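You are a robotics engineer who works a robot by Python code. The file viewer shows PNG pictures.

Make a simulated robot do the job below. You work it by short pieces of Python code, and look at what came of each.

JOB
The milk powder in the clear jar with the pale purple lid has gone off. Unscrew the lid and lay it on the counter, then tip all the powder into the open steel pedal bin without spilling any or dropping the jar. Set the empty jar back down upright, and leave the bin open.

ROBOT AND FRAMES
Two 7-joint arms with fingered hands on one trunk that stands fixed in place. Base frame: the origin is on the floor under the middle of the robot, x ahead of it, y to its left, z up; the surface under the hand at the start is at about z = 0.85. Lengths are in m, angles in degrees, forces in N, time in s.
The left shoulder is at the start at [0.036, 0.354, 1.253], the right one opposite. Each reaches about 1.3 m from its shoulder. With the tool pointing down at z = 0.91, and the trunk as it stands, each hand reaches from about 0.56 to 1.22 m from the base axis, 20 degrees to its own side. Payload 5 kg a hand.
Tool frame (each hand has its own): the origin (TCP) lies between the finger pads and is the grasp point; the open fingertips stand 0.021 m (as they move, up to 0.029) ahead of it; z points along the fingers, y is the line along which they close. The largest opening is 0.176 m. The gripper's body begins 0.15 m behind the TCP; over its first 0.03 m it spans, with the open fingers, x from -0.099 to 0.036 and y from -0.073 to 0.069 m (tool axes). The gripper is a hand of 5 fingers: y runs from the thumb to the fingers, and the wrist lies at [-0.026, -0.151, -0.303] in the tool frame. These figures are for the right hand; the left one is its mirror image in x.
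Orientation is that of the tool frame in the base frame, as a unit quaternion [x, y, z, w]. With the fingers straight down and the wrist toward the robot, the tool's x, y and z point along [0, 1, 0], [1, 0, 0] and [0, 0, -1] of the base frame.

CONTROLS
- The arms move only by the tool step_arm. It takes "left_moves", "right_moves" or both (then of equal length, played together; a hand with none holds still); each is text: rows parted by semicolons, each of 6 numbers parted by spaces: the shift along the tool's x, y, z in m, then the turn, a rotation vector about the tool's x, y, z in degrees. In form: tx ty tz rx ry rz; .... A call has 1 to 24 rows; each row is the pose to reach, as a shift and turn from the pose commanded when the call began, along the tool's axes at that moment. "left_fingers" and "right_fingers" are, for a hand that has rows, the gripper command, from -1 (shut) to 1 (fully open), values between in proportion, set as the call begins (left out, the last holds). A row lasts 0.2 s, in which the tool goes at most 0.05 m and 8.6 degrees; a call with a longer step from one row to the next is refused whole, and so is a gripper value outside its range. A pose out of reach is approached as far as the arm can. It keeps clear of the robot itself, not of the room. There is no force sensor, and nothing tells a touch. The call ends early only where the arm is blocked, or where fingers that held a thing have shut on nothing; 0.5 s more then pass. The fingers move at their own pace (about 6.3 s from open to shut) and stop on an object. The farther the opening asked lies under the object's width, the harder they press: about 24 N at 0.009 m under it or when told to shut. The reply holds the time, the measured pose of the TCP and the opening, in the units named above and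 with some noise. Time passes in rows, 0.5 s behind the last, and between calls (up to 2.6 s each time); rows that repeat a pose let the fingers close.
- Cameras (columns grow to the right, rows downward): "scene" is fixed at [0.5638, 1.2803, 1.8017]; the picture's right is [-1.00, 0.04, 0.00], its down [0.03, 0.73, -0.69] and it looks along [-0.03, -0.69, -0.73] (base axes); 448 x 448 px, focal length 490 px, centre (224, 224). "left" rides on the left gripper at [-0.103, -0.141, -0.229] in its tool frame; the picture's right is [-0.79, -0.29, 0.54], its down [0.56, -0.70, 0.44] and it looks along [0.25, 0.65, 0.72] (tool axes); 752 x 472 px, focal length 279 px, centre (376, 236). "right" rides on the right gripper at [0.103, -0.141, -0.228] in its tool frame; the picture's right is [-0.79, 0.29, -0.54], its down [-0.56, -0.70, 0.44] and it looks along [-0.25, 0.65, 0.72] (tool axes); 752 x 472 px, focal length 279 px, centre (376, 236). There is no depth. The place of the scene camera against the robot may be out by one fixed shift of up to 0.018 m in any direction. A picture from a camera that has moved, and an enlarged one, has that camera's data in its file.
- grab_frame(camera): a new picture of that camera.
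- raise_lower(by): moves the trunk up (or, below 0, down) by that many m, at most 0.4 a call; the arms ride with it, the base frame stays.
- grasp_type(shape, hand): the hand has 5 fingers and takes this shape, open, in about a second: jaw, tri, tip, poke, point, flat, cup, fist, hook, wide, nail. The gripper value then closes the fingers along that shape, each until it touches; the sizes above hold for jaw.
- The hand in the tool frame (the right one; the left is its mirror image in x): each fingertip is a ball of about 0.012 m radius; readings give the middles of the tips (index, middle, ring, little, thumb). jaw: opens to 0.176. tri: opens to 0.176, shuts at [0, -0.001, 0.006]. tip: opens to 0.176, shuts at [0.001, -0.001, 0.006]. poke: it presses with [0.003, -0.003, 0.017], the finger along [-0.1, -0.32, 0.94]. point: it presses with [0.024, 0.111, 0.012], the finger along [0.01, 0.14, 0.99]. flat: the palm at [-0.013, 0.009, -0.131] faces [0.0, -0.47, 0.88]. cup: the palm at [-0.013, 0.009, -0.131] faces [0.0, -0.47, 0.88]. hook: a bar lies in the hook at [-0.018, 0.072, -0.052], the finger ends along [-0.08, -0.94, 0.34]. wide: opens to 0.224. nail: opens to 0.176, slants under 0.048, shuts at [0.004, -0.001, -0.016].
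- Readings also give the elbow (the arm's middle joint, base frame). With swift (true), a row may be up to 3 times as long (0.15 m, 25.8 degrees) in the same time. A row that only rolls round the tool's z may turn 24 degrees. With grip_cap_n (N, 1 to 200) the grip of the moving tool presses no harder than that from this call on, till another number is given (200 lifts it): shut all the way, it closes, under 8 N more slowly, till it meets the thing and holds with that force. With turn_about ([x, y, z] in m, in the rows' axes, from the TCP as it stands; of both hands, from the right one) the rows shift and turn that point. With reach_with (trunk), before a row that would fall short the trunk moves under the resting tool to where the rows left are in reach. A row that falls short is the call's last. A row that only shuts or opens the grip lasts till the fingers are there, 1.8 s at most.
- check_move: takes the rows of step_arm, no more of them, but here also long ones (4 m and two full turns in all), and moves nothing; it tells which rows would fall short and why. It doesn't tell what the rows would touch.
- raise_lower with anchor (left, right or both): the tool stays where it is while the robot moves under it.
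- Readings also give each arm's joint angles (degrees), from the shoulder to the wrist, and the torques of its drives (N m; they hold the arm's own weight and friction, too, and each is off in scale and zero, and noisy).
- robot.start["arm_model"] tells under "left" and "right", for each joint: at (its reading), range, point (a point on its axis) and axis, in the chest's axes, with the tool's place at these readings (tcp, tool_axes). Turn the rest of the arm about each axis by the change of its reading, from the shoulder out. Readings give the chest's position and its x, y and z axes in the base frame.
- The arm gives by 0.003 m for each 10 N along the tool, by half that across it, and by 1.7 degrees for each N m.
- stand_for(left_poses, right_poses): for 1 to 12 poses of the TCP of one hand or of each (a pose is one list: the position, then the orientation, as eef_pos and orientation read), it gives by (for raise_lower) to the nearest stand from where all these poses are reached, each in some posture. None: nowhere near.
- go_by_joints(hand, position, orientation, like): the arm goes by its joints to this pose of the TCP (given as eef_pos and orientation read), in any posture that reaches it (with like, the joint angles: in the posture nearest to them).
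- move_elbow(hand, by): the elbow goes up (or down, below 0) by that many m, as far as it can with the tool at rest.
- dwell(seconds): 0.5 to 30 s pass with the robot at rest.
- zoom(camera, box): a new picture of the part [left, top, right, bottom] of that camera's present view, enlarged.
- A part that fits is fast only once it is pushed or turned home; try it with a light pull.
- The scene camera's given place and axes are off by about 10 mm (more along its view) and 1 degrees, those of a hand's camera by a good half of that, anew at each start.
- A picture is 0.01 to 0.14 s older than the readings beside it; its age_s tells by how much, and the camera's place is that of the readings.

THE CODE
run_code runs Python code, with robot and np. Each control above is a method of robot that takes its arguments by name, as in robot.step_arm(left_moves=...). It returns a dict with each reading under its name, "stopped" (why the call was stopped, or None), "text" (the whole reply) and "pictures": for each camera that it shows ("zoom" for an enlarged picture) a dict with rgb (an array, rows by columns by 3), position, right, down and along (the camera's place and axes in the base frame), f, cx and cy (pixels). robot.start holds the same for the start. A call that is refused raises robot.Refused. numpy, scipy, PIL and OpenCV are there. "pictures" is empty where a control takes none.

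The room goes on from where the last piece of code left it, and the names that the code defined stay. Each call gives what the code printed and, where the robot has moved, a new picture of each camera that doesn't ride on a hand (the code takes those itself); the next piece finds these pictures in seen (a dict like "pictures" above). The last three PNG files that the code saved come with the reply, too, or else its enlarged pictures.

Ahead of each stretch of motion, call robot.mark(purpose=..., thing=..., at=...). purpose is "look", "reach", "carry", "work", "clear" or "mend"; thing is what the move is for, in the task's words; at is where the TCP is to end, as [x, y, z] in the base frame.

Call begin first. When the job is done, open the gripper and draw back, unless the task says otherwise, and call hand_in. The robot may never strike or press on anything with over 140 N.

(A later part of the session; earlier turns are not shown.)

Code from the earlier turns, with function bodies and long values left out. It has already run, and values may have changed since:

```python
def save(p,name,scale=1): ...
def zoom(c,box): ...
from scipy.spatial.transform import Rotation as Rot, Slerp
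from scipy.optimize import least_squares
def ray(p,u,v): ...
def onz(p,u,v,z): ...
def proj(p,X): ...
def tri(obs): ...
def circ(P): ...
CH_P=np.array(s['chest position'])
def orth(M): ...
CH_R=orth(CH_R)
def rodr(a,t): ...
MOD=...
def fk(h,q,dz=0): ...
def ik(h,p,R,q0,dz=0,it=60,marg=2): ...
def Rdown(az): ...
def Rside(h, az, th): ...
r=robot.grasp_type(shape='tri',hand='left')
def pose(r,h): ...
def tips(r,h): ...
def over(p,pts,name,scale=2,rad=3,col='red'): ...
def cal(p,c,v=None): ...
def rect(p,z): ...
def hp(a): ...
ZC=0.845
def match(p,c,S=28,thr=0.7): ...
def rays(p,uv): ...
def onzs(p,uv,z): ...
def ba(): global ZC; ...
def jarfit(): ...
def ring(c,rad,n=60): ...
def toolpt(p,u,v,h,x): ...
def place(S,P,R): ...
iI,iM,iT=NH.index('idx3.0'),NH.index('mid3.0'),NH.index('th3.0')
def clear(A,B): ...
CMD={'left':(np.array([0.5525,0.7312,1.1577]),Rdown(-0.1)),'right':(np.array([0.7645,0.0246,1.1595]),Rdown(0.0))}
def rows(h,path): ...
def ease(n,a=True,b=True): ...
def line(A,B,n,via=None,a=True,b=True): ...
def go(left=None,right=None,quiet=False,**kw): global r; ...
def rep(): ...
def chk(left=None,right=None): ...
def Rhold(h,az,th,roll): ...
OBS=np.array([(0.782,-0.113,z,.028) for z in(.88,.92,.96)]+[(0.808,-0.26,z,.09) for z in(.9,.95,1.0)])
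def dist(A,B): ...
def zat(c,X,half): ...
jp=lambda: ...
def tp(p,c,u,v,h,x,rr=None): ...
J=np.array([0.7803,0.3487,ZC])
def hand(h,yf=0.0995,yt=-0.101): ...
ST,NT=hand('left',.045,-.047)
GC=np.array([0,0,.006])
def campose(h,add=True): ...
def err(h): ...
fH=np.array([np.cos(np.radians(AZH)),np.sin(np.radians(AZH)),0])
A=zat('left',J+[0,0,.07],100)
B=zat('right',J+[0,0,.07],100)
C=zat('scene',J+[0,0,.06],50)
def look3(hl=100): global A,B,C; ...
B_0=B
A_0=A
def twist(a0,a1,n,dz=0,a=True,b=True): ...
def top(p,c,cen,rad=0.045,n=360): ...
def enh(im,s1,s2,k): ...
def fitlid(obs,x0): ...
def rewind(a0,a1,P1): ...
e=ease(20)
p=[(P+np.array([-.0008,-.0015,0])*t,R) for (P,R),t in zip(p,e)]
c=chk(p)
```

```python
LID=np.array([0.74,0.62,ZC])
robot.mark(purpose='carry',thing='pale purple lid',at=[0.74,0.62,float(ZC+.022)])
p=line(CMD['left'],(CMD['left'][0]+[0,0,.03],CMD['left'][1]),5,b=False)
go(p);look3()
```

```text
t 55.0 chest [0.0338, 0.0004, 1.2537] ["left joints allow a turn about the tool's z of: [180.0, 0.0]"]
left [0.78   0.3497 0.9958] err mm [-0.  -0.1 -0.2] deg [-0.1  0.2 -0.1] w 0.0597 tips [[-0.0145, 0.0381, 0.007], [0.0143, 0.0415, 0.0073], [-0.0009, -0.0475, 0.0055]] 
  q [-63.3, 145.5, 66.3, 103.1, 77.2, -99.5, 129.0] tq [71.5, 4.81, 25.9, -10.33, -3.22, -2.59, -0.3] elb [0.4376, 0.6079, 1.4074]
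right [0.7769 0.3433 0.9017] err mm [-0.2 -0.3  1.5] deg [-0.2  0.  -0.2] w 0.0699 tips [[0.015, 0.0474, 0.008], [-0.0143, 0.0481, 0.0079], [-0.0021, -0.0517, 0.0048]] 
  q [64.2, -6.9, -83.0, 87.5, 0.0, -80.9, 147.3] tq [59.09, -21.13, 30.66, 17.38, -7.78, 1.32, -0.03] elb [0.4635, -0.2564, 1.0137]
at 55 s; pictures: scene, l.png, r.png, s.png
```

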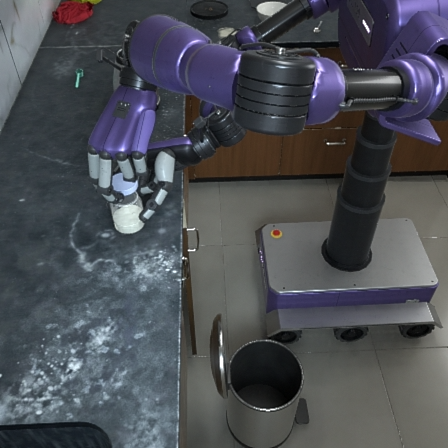

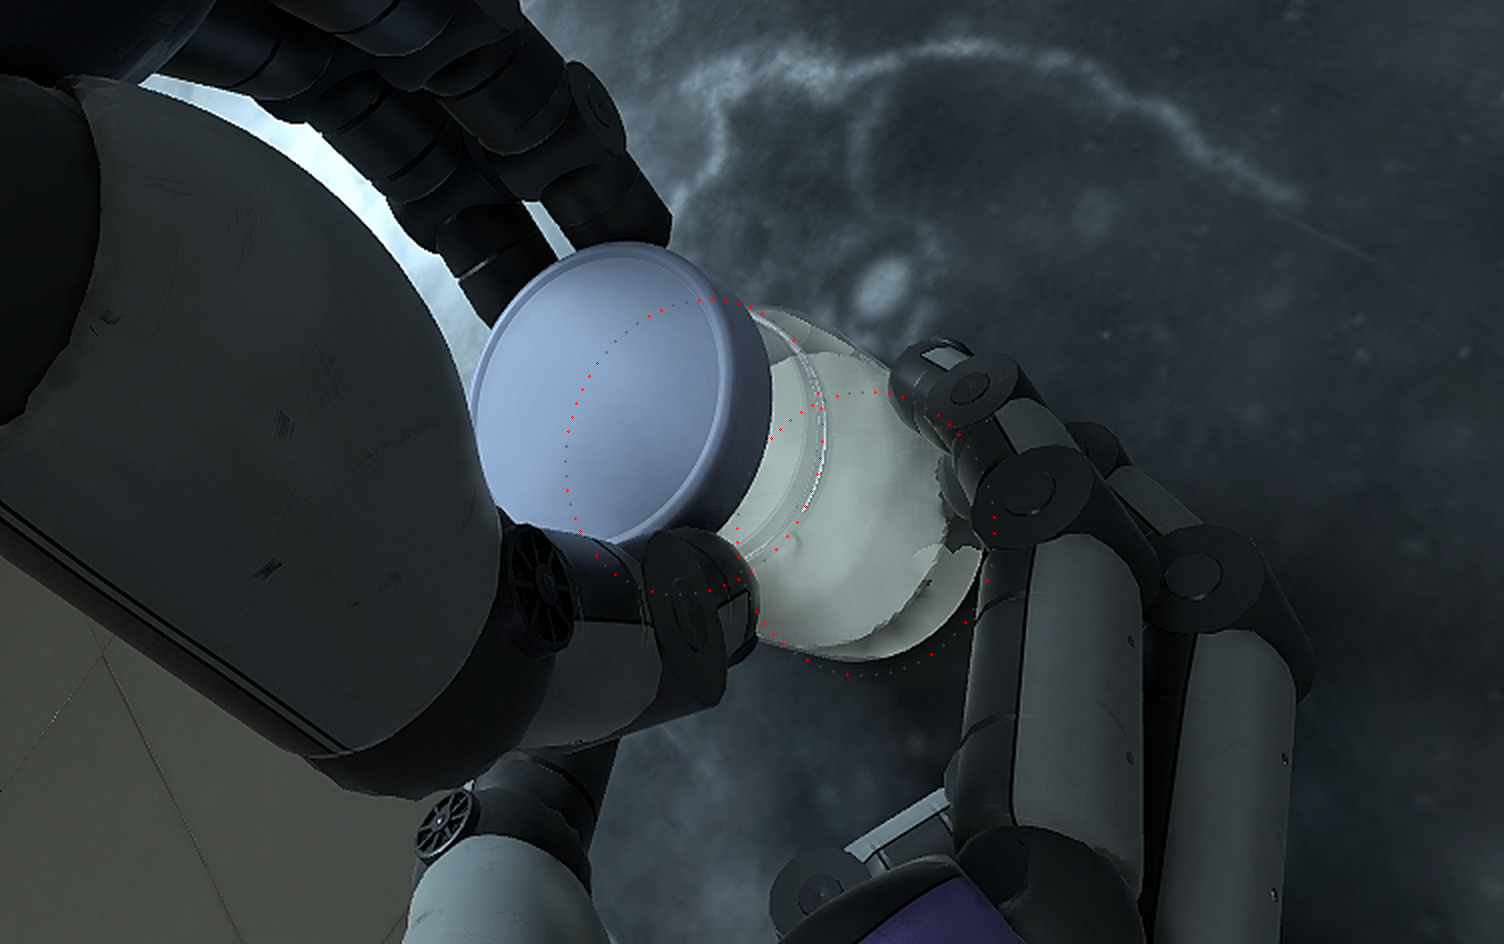

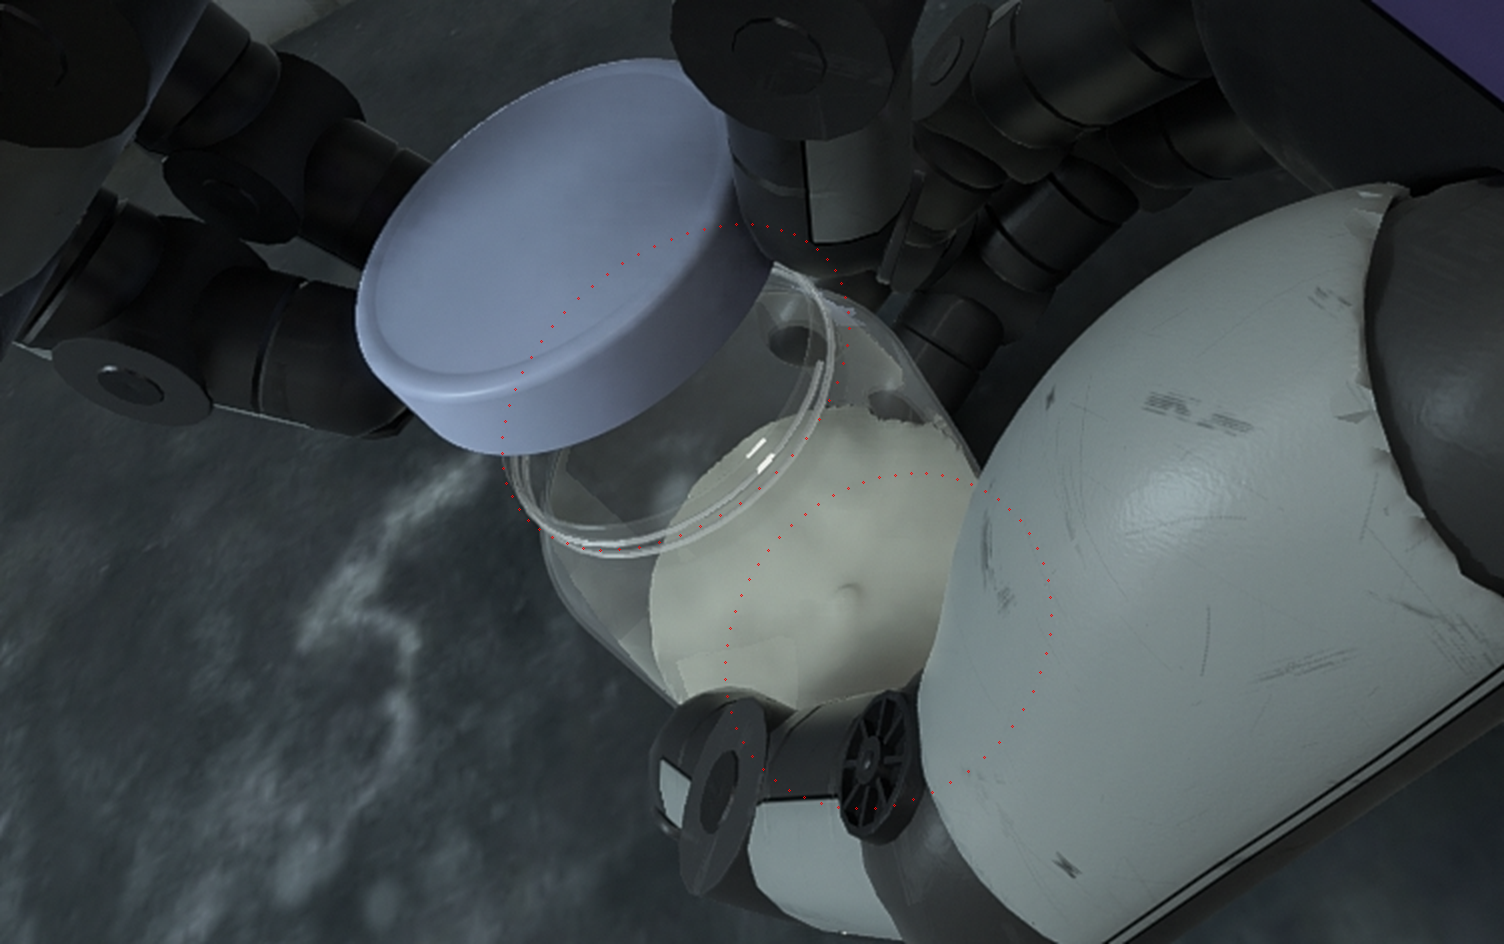

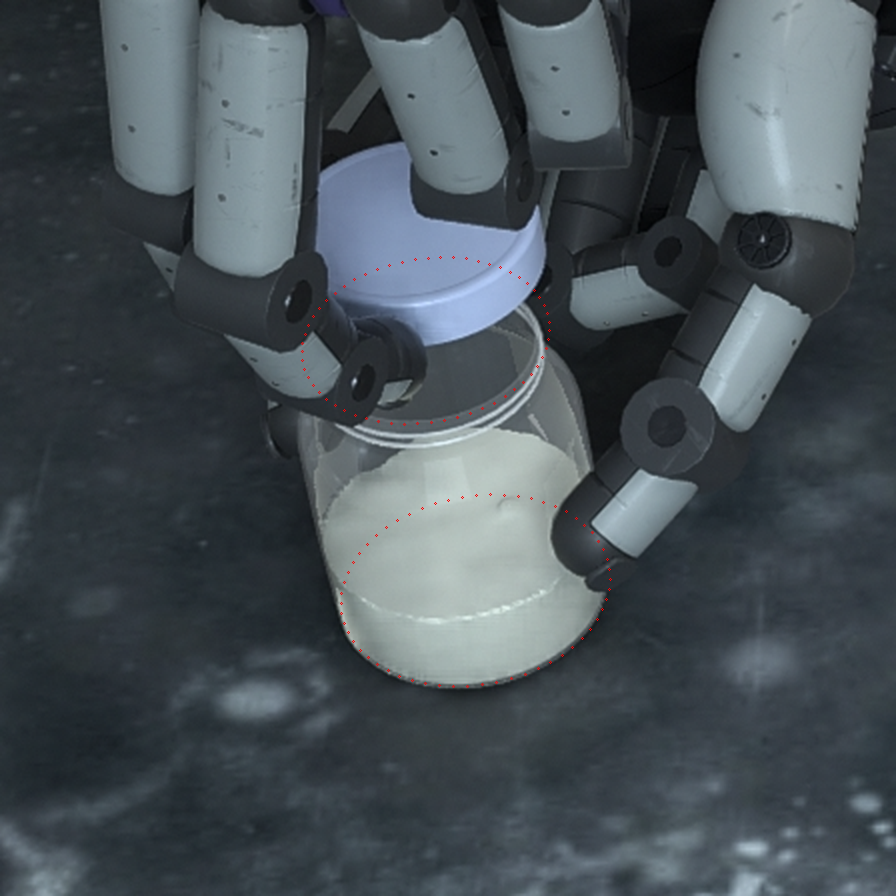

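```python
DOFF={}
for h in CMD:
    P,R,pts,_=fk(h,r[h+'_joint angles']);print(h,pose(r,h)[0]-P,np.degrees(Rot.from_matrix(pose(r,h)[1]@R.T).as_rotvec()))
def grasp(az,th=30,roll=-4,hz=0.055,fo=0.001):
    R=Rhold('left',az,th,roll);f=np.array([np.cos(np.radians(az)),np.sin(np.radians(az)),0]);return J+[0,0,hz]-R@GC+fo*f,R,f
SL,NL=hand('left',.05,-.052)
PG,RG,fG=grasp(-35);Wp=place(SL,PG,RG);print('clear',(Wp[:,2]-Wp[:,3]).min()-ZC,Wp[[iI,iM,iT],2]-ZC)
rng=np.random.default_rng(0)
def sols(h,P,R,n=40):
    o=[]
    for i in range(n):
        q,e=ik(h,P,R,rng.uniform(MOD[h]['rg'][:,0],MOD[h]['rg'][:,1]),it=150)
        if e<1e-3:o.append(q)
    return sorted(o,key=lambda q:fk(h,q)[2][3][2])
for az in(20,-10):
    q=np.array(r['left_joint angles'])
    for P,R in line(CMD['left'],(LID+[0,0,.022],Rdown(az)),16):q,e=ik('left',P,R,q)
    print('lid',az,q.round(),e,fk('left',q)[2][3])
pre=(PG-0.09*fG+[0,0,.06],RG)
for q in sols('left',*pre):print(q.round(),fk('left',q)[2][3])
```

```text
left [ 0.0143 -0.0004 -0.0113] [ 0.0327  0.8351 -0.0945]
right [ 0.0142  0.0001 -0.0111] [-0.0677  0.7088  0.0466]
clear 0.009014964116166424 [0.0644 0.0378 0.0593]
lid 20 [-63. 108.  53. 110.  55. -57.  71.] 7.600189479765812e-07 [0.208  0.8212 1.3025]
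lid -10 [-63. 104.  53. 104.  77. -40.  24.] 3.5252512317348013e-06 [0.1783 0.8321 1.2915]
[ 14. -18.  25. 140.   6. -83.  46.] [0.1573 0.2103 0.7891]
[ 16. -21.  27. 140.   5. -83.  43.] [0.1659 0.1907 0.798 ]
[ 16. -21.  27. 140.   5. -83.  43.] [0.1659 0.1906 0.798 ]
[ 28.  73. -42. 140.   7. -67. 150.] [0.1315 0.8235 1.1084]
[ 39.  75. -54. 140.   6. -67. 155.] [0.1422 0.8295 1.1387]
[  85.   78. -104.  140.    4.  -66.  167.] [0.1747 0.8338 1.2223]
[ -47.  119.   19.  140.   -1.  -65. -166.] [0.2547 0.7827 1.3892]
at 55 s; pictures: none, as the robot has not moved
```

```python
# model correction for the trunk's lean
_Rc=rodr(np.array([0,1.,0]),np.radians(0.77));_pv=np.array([-0.06,0,-0.12])
if 'CH_FIX' not in globals():
    CH_P=_pv+_Rc@(CH_P-_pv);CH_R=_Rc@CH_R;CH_FIX=1
for h in CMD:
    P,R,pts,_=fk(h,r[h+'_joint angles']);print(h,pose(r,h)[0]-P)
def sim(path,q,show=3,h='left'):
    q=np.array(q,float)
    for i,(P,R) in enumerate(path):
        q,e=ik(h,P,R,q)
        if (show and i%show==show-1) or i==len(path)-1 or e>2e-3:
            pts=fk(h,q)[2];print(' ',i,P.round(3),q.round(),round(e,4),'elb',pts[3].round(2),'wr',pts[5].round(2))
    return q
lidpose=(LID+[0,0,.022],Rdown(20))
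qa=sim(line(CMD['left'],lidpose,16),r['left_joint angles'],0)
for az in(-55,-70,-85):
    print(az);PG,RG,fG=grasp(az);pre=(PG-0.085*fG+[0,0,.05],RG)
    q=sim(line(lidpose,pre,16,via=[LID+[0,0,.14],pre[0]-.03*fG+[0,0,.03]])+line(pre,(PG,RG),4),qa,4)
```

```text
left [-0.0008 -0.0004 -0.0001]
right [0.0004 0.0001 0.    ]
  15 [0.74  0.62  0.873] [-62. 105.  54. 113.  54. -58.  71.] 0.0 elb [0.21 0.83 1.29] wr [0.59 0.59 1.18]
-55
  3 [0.737 0.6   0.932] [-59.  99.  57. 116.  60. -55.  72.] 0.0 elb [0.16 0.84 1.28] wr [0.56 0.62 1.22]
  7 [0.728 0.53  0.971] [-59.  94.  58. 122.  59. -47.  87.] 0.0 elb [0.12 0.85 1.26] wr [0.51 0.61 1.22]
  11 [0.724 0.454 0.973] [-64.  92.  56. 129.  39. -35. 117.] 0.0001 elb [0.11 0.85 1.25] wr [0.47 0.58 1.16]
  15 [0.729 0.422 0.959] [-64.  95.  46. 129.   7. -29. 155.] 0.0 elb [0.12 0.85 1.25] wr [0.46 0.57 1.1 ]
  18 [0.767 0.367 0.92 ] [-64. 108.  41. 126.  -1. -34. 170.] 0.0138 elb [0.23 0.82 1.29] wr [0.5  0.51 1.08]
  19 [0.778 0.352 0.909] [-64. 111.  41. 125.   2. -34. 170.] 0.0233 elb [0.25 0.81 1.3 ] wr [0.51 0.5  1.08]
-70
  3 [0.74  0.602 0.932] [-58.  99.  57. 113.  65. -53.  66.] 0.0 elb [0.16 0.84 1.28] wr [0.57 0.64 1.22]
  7 [0.741 0.537 0.971] [-59.  95.  58. 115.  73. -42.  69.] 0.0 elb [0.13 0.85 1.27] wr [0.55 0.65 1.23]
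  11 [0.745 0.465 0.973] [-63.  95.  56. 117.  73. -24.  79.] 0.0 elb [0.13 0.85 1.26] wr [0.53 0.64 1.17]
  15 [0.75  0.433 0.959] [-64.  97.  48. 116.  63.  -7.  95.] 0.0001 elb [0.14 0.85 1.26] wr [0.52 0.64 1.1 ]
  18 [0.773 0.37  0.92 ] [-64. 107.  41. 116.  -8. -11. 170.] 0.0074 elb [0.22 0.82 1.29] wr [0.55 0.58 1.07]
  19 [0.779 0.353 0.909] [-64. 110.  41. 116.  -6. -13. 170.] 0.0151 elb [0.24 0.81 1.3 ] wr [0.55 0.56 1.07]
-85
  3 [0.743 0.603 0.932] [-58. 100.  57. 111.  69. -52.  60.] 0.0 elb [0.17 0.84 1.29] wr [0.58 0.65 1.23]
  7 [0.755 0.54  0.971] [-59.  99.  58. 108.  89. -41.  51.] 0.0 elb [0.16 0.84 1.28] wr [0.59 0.68 1.23]
  11 [0.768 0.47  0.973] [-64. 101.  56. 105. 117. -26.  32.] 0.0001 elb [0.18 0.84 1.28] wr [0.6  0.69 1.17]
  15 [0.773 0.438 0.959] [-64. 104.  47. 102. 162. -20.  -6.] 0.008 elb [0.2  0.83 1.28] wr [0.61 0.7  1.11]
  16 [0.774 0.419 0.948] [-64. 105.  46. 103. 162. -17.  -6.] 0.0119 elb [0.21 0.83 1.29] wr [0.61 0.67 1.1 ]
  17 [0.776 0.395 0.934] [-64. 108.  45. 105. 162. -13.  -5.] 0.0174 elb [0.23 0.82 1.29] wr [0.61 0.65 1.09]
  18 [0.779 0.371 0.92 ] [-64. 110.  43. 106. 162. -10.  -4.] 0.0232 elb [0.24 0.81 1.3 ] wr [0.61 0.62 1.09]
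  19 [0.78  0.353 0.909] [-64. 112.  42. 107. 162.  -7.  -3.] 0.0279 elb [0.26 0.81 1.3 ] wr [0.61 0.6  1.08]
at 55 s; pictures: none, as the robot has not moved
```

```python
x=fitlid([(A,'left',-.0012,.0352,[(472,390),(495,325),(545,266),(620,241),(675,250)]),(A,'left',-.016,.0353,[(772,395),(757,470),(722,524)]),
(B,'right',-.0012,.0352,[(355,315),(375,242),(430,165),(520,97),(600,64),(660,58)]),(B,'right',-.016,.0353,[(770,272),(720,345),(650,405),(580,442),(505,455),(450,441)]),
(C,'scene',-.0012,.0352,[(322,175),(360,151),(400,142)]),(C,'scene',-.016,.0353,[(546,252),(525,297),(480,330),(430,345)])],J+[0,0,.15])
print('lid bottom in tool z',campose('left')[0][2]-(x[2]-.016))
lidpose=(LID+[0,0,.0195],Rdown(25))
pL=line(CMD['left'],lidpose,22,via=[CMD['left'][0]+[0,.08,.04],LID+[0,0,.13]])
parkR=(np.array([0.65,0.05,1.02]),Rhold('right',48,35,4))
pR=[CMD['right']]*6+line(CMD['right'],parkR,16,via=[CMD['right'][0]-0.13*fH+[0,0,.04]])
JAR=np.array([(*J[:2],ZC+z,.042) for z in(.02,.04,.06,.08)])
def wid(i,w0=0.082,w1=.13): return min(w1,w0+0.028*0.2*max(0,i-1))
print('bottle',min(dist(place(hand('right',.077,-.078)[0],*p),OBS) for p in pR))
print('jar R',[round(dist(place(hand('right',wid(i)/2+.012,-wid(i)/2-.012)[0],*p),JAR),3) for i,p in enumerate(pR)])
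print('jar L',[round(dist(place(ST,*p),JAR),3) for p in pL])
print('hands',min(dist(place(hand('right',.077,-.078)[0],*p),place(ST,*q)) for p,q in zip(pR,pL)))
c=chk(pL,pR);assert 'every row' in c['text']
robot.mark(purpose='carry',thing='pale purple lid',at=list(map(float,lidpose[0])))
go(pL,pR,right_fingers=0.48);err('left')
A=zat('left',LID,100);B=zat('right',(LID+J)/2+[0,0,.03],90);C=zat('scene',LID+[0,0,.03],60)
save(A,'l.png',2);save(B,'r.png',2);save(C,'s.png',2)
```

```text
[0.7803 0.3478 1.0002] [-1.5  0. ] 2.75
lid bottom in tool z 0.010103166041485867
bottle 0.07992272092511717
jar R [np.float64(-0.001), np.float64(-0.001), np.float64(0.002), np.float64(0.005), np.float64(0.008), np.float64(0.01), np.float64(0.014), np.float64(0.018), np.float64(0.026), np.float64(0.038), np.float64(0.051), np.float64(0.065), np.float64(0.082), np.float64(0.101), np.float64(0.121), np.float64(0.143), np.float64(0.166), np.float64(0.191), np.float64(0.216), np.float64(0.241), np.float64(0.257), np.float64(0.266)]
jar L [np.float64(0.022), np.float64(0.021), np.float64(0.021), np.float64(0.022), np.float64(0.026), np.float64(0.033), np.float64(0.043), np.float64(0.055), np.float64(0.068), np.float64(0.083), np.float64(0.099), np.float64(0.115), np.float64(0.129), np.float64(0.143), np.float64(0.156), np.float64(0.168), np.float64(0.178), np.float64(0.186), np.float64(0.183), np.float64(0.178), np.float64(0.175), np.float64(0.173)]
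hands 0.03893094960811007
every row is in reach
left fingertips at the last pose, as now bent (base frame): [[0.781, 0.623, 0.862], [0.77, 0.651, 0.862], [0.714, 0.657, 0.984], [0.705, 0.675, 0.993], [0.696, 0.6, 0.865]]
right fingertips at the last pose, as now bent (base frame): [[0.695, 0.03, 1.026], [0.682, 0.017, 1.002], [0.565, -0.035, 1.051], [0.551, -0.047, 1.039], [0.614, 0.087, 1.021]]
t 59.9 chest [0.0335, 0.0004, 1.2533] ["left joints allow a turn about the tool's z of: [40.0, -120.0]", "right joints allow a turn about the tool's z of: [20.0, -130.0]"]
left [0.7418 0.6198 0.8722] err mm [ 1.8 -0.2  2. ] deg [0.2 0.  0.1] w 0.0597 tips [[-0.0145, 0.0381, 0.007], [0.0149, 0.0401, 0.0077], [-0.0009, -0.0475, 0.0055]] 
  q [-49.5, 111.0, 36.8, 113.3, 54.1, -56.4, 82.3] tq [50.41, 25.02, 28.5, -5.05, -3.29, 1.06, -0.1] elb [0.2162, 0.8089, 1.3502]
right [0.6504 0.0481 1.0207] err mm [ 0.4 -1.9  0.7] deg [ 0.1 -0.1 -0.1] w 0.1301 tips [[0.0156, 0.0782, 0.0062], [-0.0155, 0.0788, 0.0071], [-0.0002, -0.0794, 0.0046]] 
  q [66.9, 17.9, -77.3, 134.3, 8.1, -111.2, 148.6] tq [50.81, -3.2, 28.48, 11.68, -7.51, 1.33, 0.02] elb [0.4729, -0.4701, 1.0413]
left cam-based err mm [ 0.8 -0.2  1.3] deg [ 0.1  -0.03  0.11]
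at 60 s; pictures: scene, l.png, r.png, s.png
```

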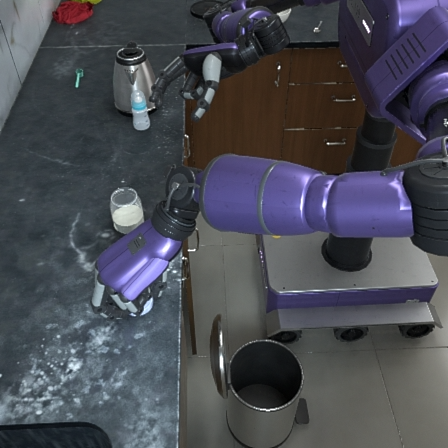

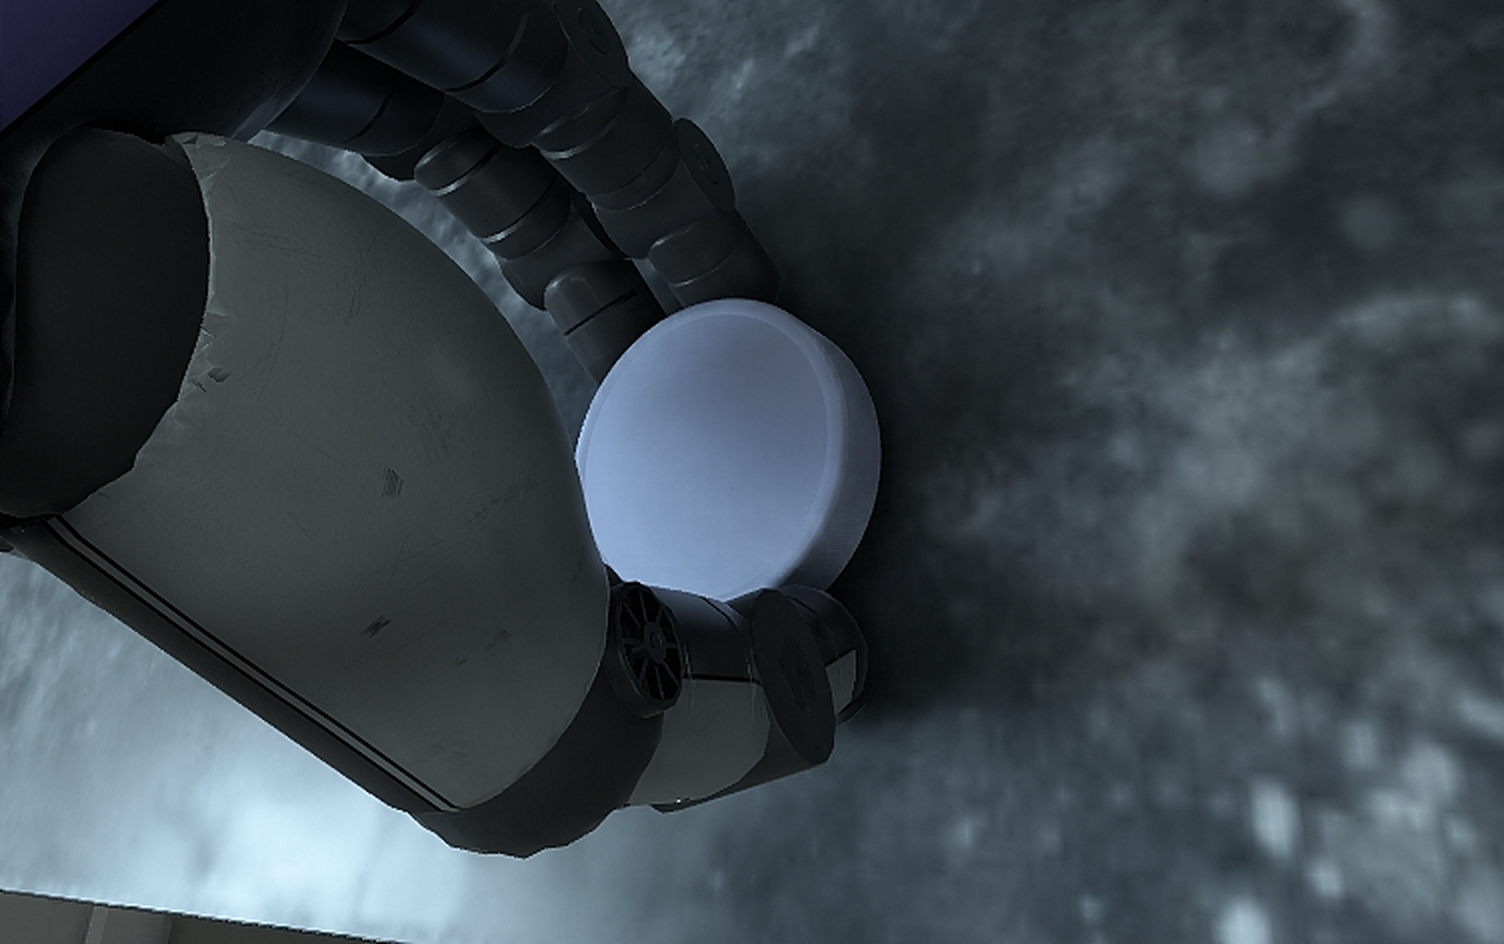

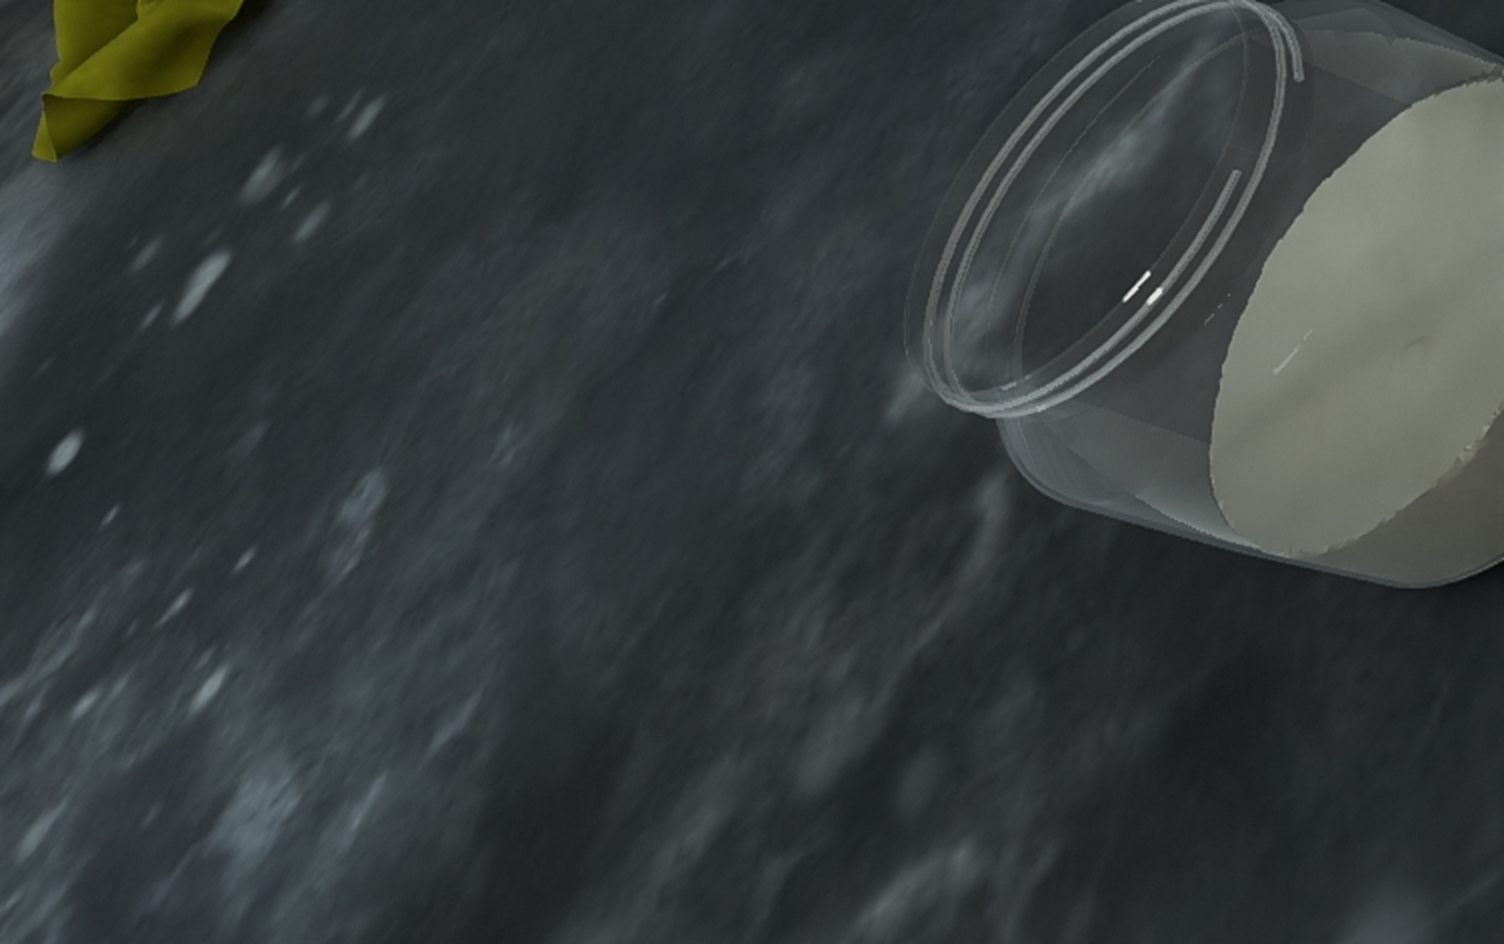

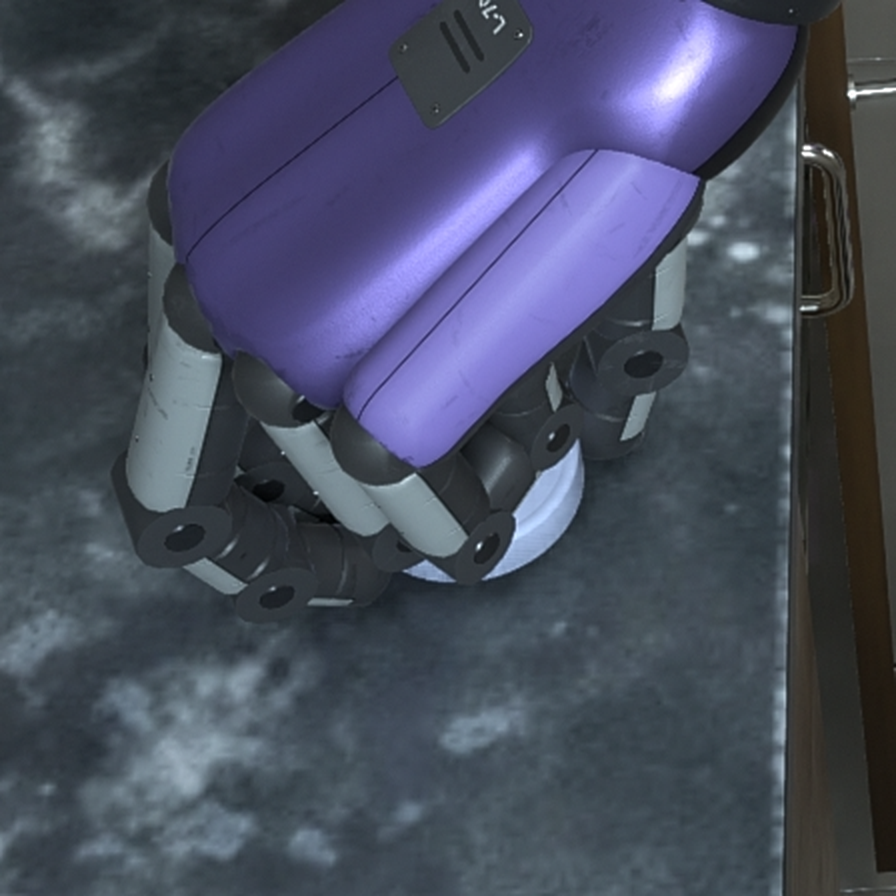

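```python
robot.mark(purpose='clear',thing='pale purple lid',at=list(map(float,lidpose[0])))
go([CMD['left']],left_fingers=-0.02)
A=zat('left',LID,100);B=zat('right',J+[0,0,.05],80);C=zat('scene',J+[0,0,.05],40)
jp=lambda:np.vstack([ring(J+[0,0,h],rad) for h,rad in((0.1035,.0325),(0.075,.041),(0.002,.0405))])
over(cal(A,'left'),ring(LID+[0,0,0],.0353),'l.png',rad=1);over(cal(B,'right'),jp(),'r.png',rad=1);over(cal(C,'scene'),jp(),'s.png',rad=1)
for az,bk,up in((-55,.11,.07),(-60,.12,.07),(-50,.11,.07)):
    print(az);PG,RG,fG=grasp(az);pre=(PG-bk*fG+[0,0,up],RG)
    q=sim(line(lidpose,pre,14,via=[LID+[0,0,.14],pre[0]-.04*fG+[0,0,.03]]),r['left_joint angles'],4)
    for qq in sols('left',PG,RG,25):print('    ',qq.round(),fk('left',qq)[2][3])
```

```text
t 61.4 chest [0.0338, 0.0001, 1.2533] ["left joints allow a turn about the tool's z of: [40.0, -120.0]"]
left [0.7411 0.6207 0.8712] err mm [1.1 0.7 1. ] deg [0.2 0.  0.1] w 0.0863 tips [[-0.0152, 0.0572, 0.0069], [0.0152, 0.0559, 0.0068], [0.0, -0.0507, 0.0042]] 
  q [-49.5, 111.0, 36.8, 113.3, 54.1, -56.3, 82.2] tq [50.27, 23.93, 28.92, -5.46, -2.72, 1.21, -0.31] elb [0.2162, 0.8089, 1.3502]
right [0.6507 0.0495 1.0198] err mm [ 0.7 -0.5 -0.2] deg [-0.1  0.  -0.1] w 0.1301 tips [[0.0156, 0.0782, 0.0062], [-0.0155, 0.0788, 0.0071], [-0.0002, -0.0794, 0.0046]] 
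  q [66.9, 17.7, -77.3, 134.1, 8.1, -111.2, 148.6] tq [51.64, -5.84, 28.21, 9.94, -7.37, 1.21, 0.01] elb [0.4729, -0.4723, 1.0411]
-55
  3 [0.733 0.597 0.942] [-43. 100.  40. 117.  60. -54.  80.] 0.0 elb [0.15 0.84 1.31] wr [0.55 0.62 1.23]
  7 [0.715 0.523 0.987] [-41.  90.  42. 125.  58. -46.  93.] 0.0 elb [0.09 0.85 1.25] wr [0.49 0.61 1.22]
  11 [0.711 0.453 0.985] [-44.  88.  35. 131.  33. -31. 126.] 0.0 elb [0.08 0.85 1.23] wr [0.45 0.59 1.15]
  13 [0.715 0.442 0.979] [-45.  89.  31. 130.  18. -27. 142.] 0.0 elb [0.08 0.85 1.23] wr [0.44 0.59 1.12]
     [  13.    2.   18.  124. -150.   75. -131.] [0.1584 0.3827 0.7627]
     [ 14.  -2.  20. 124.  29. -78.  45.] [0.1694 0.3506 0.7644]
     [ 22. -18.  33. 124.  23. -86.  27.] [0.2293 0.2167 0.8032]
     [ 24. -21.  36. 124.  22. -87.  24.] [0.2405 0.1971 0.8143]
     [  27.   67.  -39.  124. -162.   39.  -52.] [0.1613 0.8059 1.065 ]
     [  27.   67.  -39.  124. -162.   39.  -52.] [0.1613 0.8059 1.065 ]
     [  27.   67.  -39.  124. -162.   39.  -52.] [0.1613 0.8059 1.065 ]
     [  27.   67.  -39.  124. -162.   39.  -52.] [0.1613 0.806  1.0651]
     [  96.   72. -120.  124.   -3.  -36.  168.] [0.2351 0.8203 1.2382]
     [  97.   72. -121.  124.   -4.  -36.  169.] [0.2364 0.8199 1.2407]
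     [  99.   72. -123.  124.   -4.  -36.  170.] [0.2387 0.8191 1.2453]
     [116. -21. 144. 124. 155.  84. 112.] [0.5052 0.1951 1.3979]
     [116. -21. 144. 124. 155.  84. 112.] [0.5052 0.1955 1.3982]
     [116. -21. 144. 124. 155.  84. 112.] [0.5053 0.1959 1.3985]
     [116. -21. 144. 124. -25. -84. -68.] [0.5053 0.1963 1.3989]
     [-50. 130.  13. 124. 155.  44.  33.] [0.3416 0.731  1.4111]
     [-50. 131.  12. 124. 155.  44.  34.] [0.3448 0.7268 1.4152]
     [-48. 137.   7. 124. 152.  47.  42.] [0.3695 0.6909 1.4446]
-60
  3 [0.734 0.599 0.942] [-42. 100.  40. 116.  62. -53.  78.] 0.0 elb [0.15 0.84 1.31] wr [0.55 0.63 1.23]
  7 [0.718 0.533 0.987] [-41.  90.  41. 122.  64. -44.  85.] 0.0 elb [0.09 0.85 1.25] wr [0.5  0.64 1.22]
  11 [0.715 0.467 0.985] [-43.  86.  35. 126.  48. -25. 108.] 0.0 elb [0.07 0.85 1.22] wr [0.46 0.62 1.15]
  13 [0.718 0.456 0.979] [-42.  87.  30. 126.  35. -20. 123.] 0.0001 elb [0.07 0.85 1.22] wr [0.46 0.62 1.12]
     [ 11.  14.  13. 122.  39. -71.  54.] [0.1466 0.4791 0.7757]
     [ 23. -14.  33. 122.  28. -89.  27.] [0.2367 0.2529 0.7965]
     [ 25. -17.  36. 122.  27. -90.  24.] [0.2495 0.2305 0.8076]
     [  28.  -21.   40.  122. -156.   93. -161.] [0.269  0.1994 0.8268]
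     [  9.  43.  -5. 122.  40. -50.  82.] [0.1199 0.6918 0.8879]
     [  14.   57.  -18.  122. -144.   40.  -81.] [0.1331 0.7662 0.9786]
     [  15.   59.  -21.  122. -146.   39.  -77.] [0.1372 0.7768 0.9968]
     [ 15.  60. -21. 122.  34. -39. 103.] [0.1375 0.7774 0.9979]
     [ 20.  65. -30. 122.  30. -35. 111.] [0.1482 0.7969 1.038 ]
     [  44.   73.  -60.  122. -162.   30.  -47.] [0.1791 0.8231 1.1298]
     [  44.   73.  -60.  122. -162.   30.  -47.] [0.1791 0.8231 1.13  ]
     [  44.   73.  -60.  122. -162.   30.  -47.] [0.1791 0.8231 1.13  ]
     [  88.   75. -109.  122.    1.  -28.  159.] [0.2176 0.8259 1.2198]
     [ -55.  119.   23.  122.  -25.  -32. -159.] [0.2924 0.7818 1.3542]
     [ -48.  135.    7.  122.  -37.  -42. -134.] [0.3596 0.7014 1.4419]
     [ -47.  143.    1.  122.  -39.  -47. -125.] [0.3892 0.6538 1.4706]
-50
  3 [0.731 0.596 0.942] [-43. 100.  40. 118.  58. -54.  83.] 0.0 elb [0.15 0.84 1.31] wr [0.55 0.61 1.23]
  7 [0.709 0.518 0.987] [-41.  90.  42. 128.  52. -49.  99.] 0.0 elb [0.09 0.85 1.25] wr [0.48 0.6  1.22]
  11 [0.702 0.447 0.985] [-45.  88.  35. 135.  24. -38. 136.] 0.0 elb [0.08 0.85 1.23] wr [0.43 0.56 1.15]
  13 [0.707 0.436 0.979] [-47.  90.  31. 134.  11. -36. 152.] 0.0 elb [0.09 0.85 1.24] wr [0.42 0.56 1.12]
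     [ 11.   1.  15. 127.  24. -73.  55.] [0.1441 0.3751 0.7595]
     [ 10.   5.  13. 127.  24. -72.  58.] [0.1369 0.4034 0.7602]
     [ 20. -21.  31. 127.  18. -83.  30.] [0.2145 0.1931 0.8055]
     [  14.   55.  -22.  127. -162.   50.  -63.] [0.1371 0.7558 0.9647]
     [  14.   55.  -22.  127. -162.   50.  -63.] [0.1372 0.7559 0.9649]
     [ 14.  56. -22. 127.  18. -50. 118.] [0.1382 0.7582 0.9684]
     [ 62.  73. -81. 127.   4. -44. 155.] [0.2095 0.8204 1.1578]
     [  94.   71. -118.  127.   -3.  -44.  170.] [0.2453 0.816  1.2324]
at 62 s; pictures: scene, l.png, r.png, s.png
```

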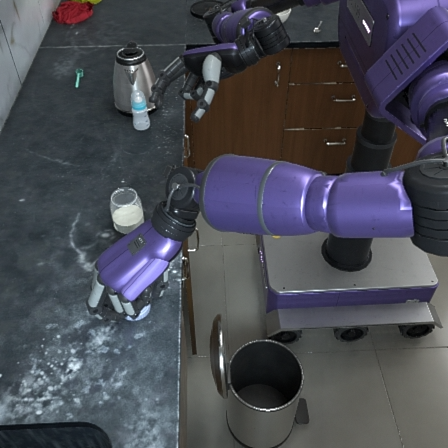

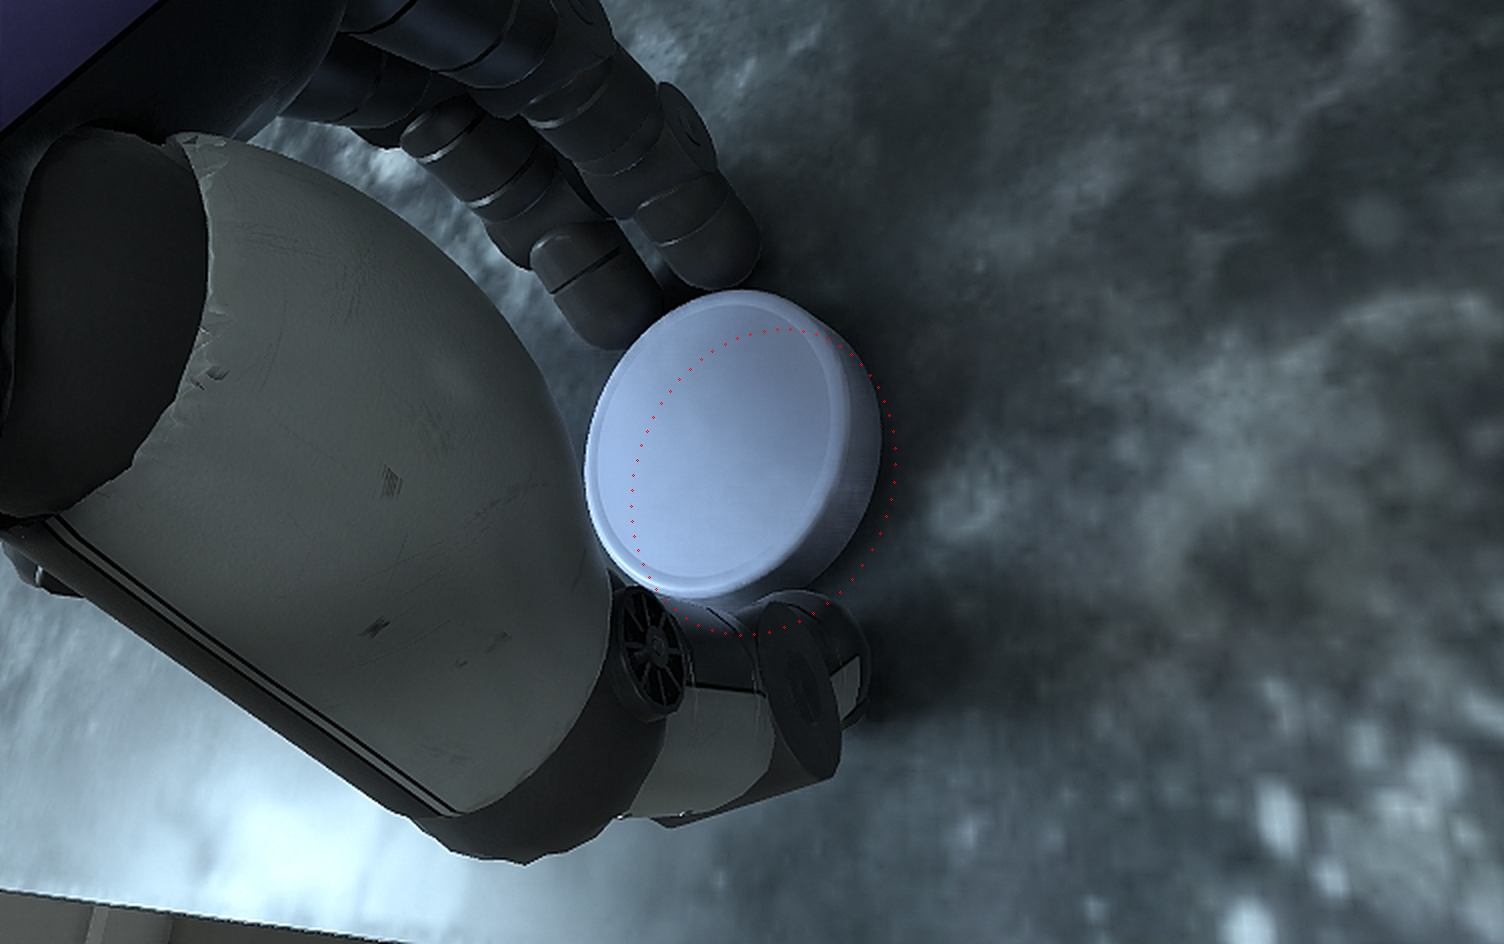

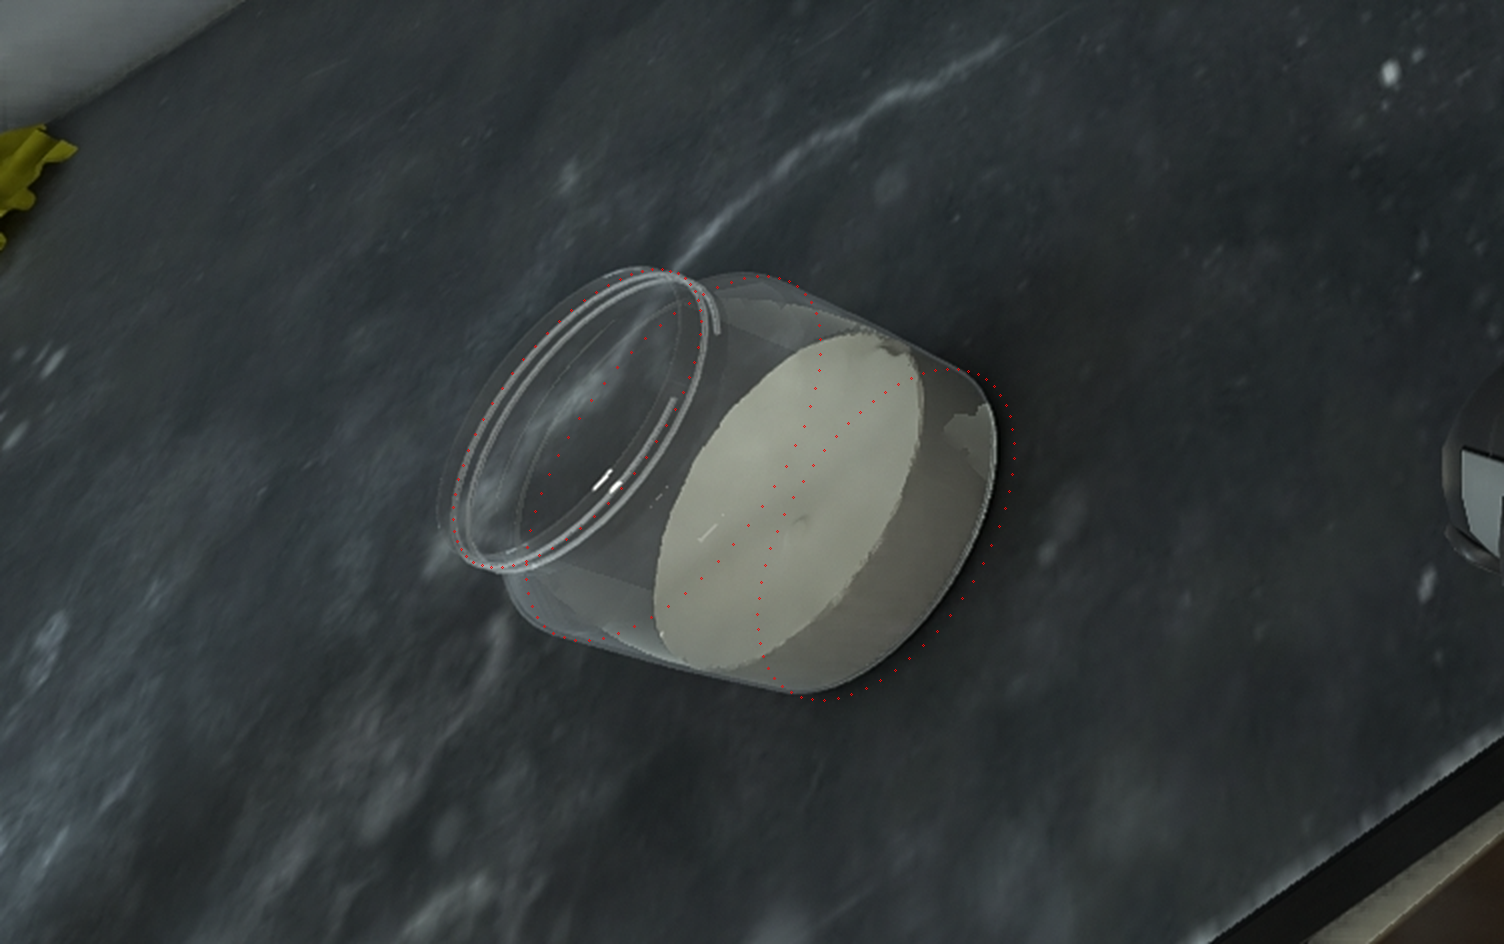

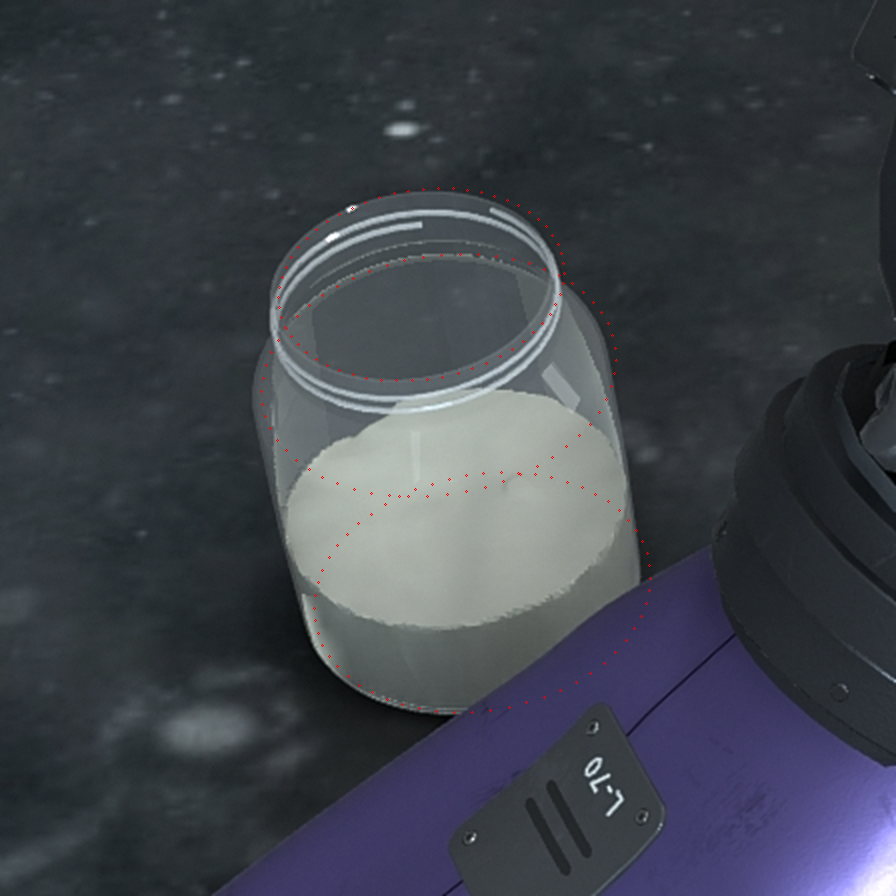

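```python
J0=J.copy();J=np.array([0.7823,0.3508,ZC])
AZG=-58;PG,RG,fG=grasp(AZG);pre=(PG-0.12*fG+[-.005,0,.07],RG)
p=line(CMD['left'],pre,16,via=[LID+[0,0,.09],LID+[-.02,0,.15],pre[0]-.04*fG+[-.01,0,.03]])
print([round((lambda W:(W[:,2]-W[:,3]).min()-ZC)(place(SL,*x)),3) for x in p])
c=chk(p);assert 'every row' in c['text']
chk(p+line(pre,(PG,RG),6))
robot.mark(purpose='reach',thing='clear jar',at=list(map(float,PG)))
go(p,left_fingers=0.4);err('left')
L3=robot.grab_frame(camera='left')['pictures']['left'];over(cal(L3,'left'),jp(),'l.png',rad=1)
```

```text
[np.float64(0.007), np.float64(0.018), np.float64(0.035), np.float64(0.052), np.float64(0.067), np.float64(0.081), np.float64(0.092), np.float64(0.101), np.float64(0.108), np.float64(0.112), np.float64(0.113), np.float64(0.112), np.float64(0.106), np.float64(0.094), np.float64(0.084), np.float64(0.079)]
every row is in reach
left fingertips at the last pose, as now bent (base frame): [[0.765, 0.473, 0.985], [0.756, 0.487, 0.958], [0.646, 0.541, 0.991], [0.632, 0.557, 0.979], [0.669, 0.424, 0.98]]
every row is in reach
left fingertips at the last pose, as now bent (base frame): [[0.833, 0.371, 0.914], [0.824, 0.385, 0.888], [0.714, 0.439, 0.921], [0.701, 0.455, 0.909], [0.737, 0.323, 0.91]]
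t 65.4 chest [0.034, 0.0002, 1.2535] ["left joints allow a turn about the tool's z of: [10.0, -160.0]"]
left [0.7115 0.4554 0.9781] err mm [-0.2 -0.8 -0.5] deg [-0.3 -0.2  0.3] w 0.1237 tips [[-0.0157, 0.0743, 0.0069], [0.0149, 0.0732, 0.0068], [0.0004, -0.0759, 0.0057]] 
  q [-45.2, 86.1, 32.6, 127.9, 28.8, -22.4, 128.8] tq [36.42, 28.57, 32.76, 4.91, -2.23, 4.55, -0.72] elb [0.0483, 0.8543, 1.2208]
right [0.6504 0.0494 1.02  ] err mm [ 0.4 -0.6  0. ] deg [-0.1  0.  -0.1] w 0.1301 tips [[0.0156, 0.0782, 0.0062], [-0.0155, 0.0788, 0.0071], [-0.0002, -0.0794, 0.0046]] 
  q [66.9, 17.7, -77.3, 134.1, 8.1, -111.3, 148.6] tq [50.72, -4.64, 28.94, 11.1, -7.65, 1.12, -0.03] elb [0.4729, -0.4723, 1.0411]
left cam-based err mm [ 0.  0. -1.] deg [-0.26 -0.01  0.39]
at 65 s; pictures: scene, l.png
```

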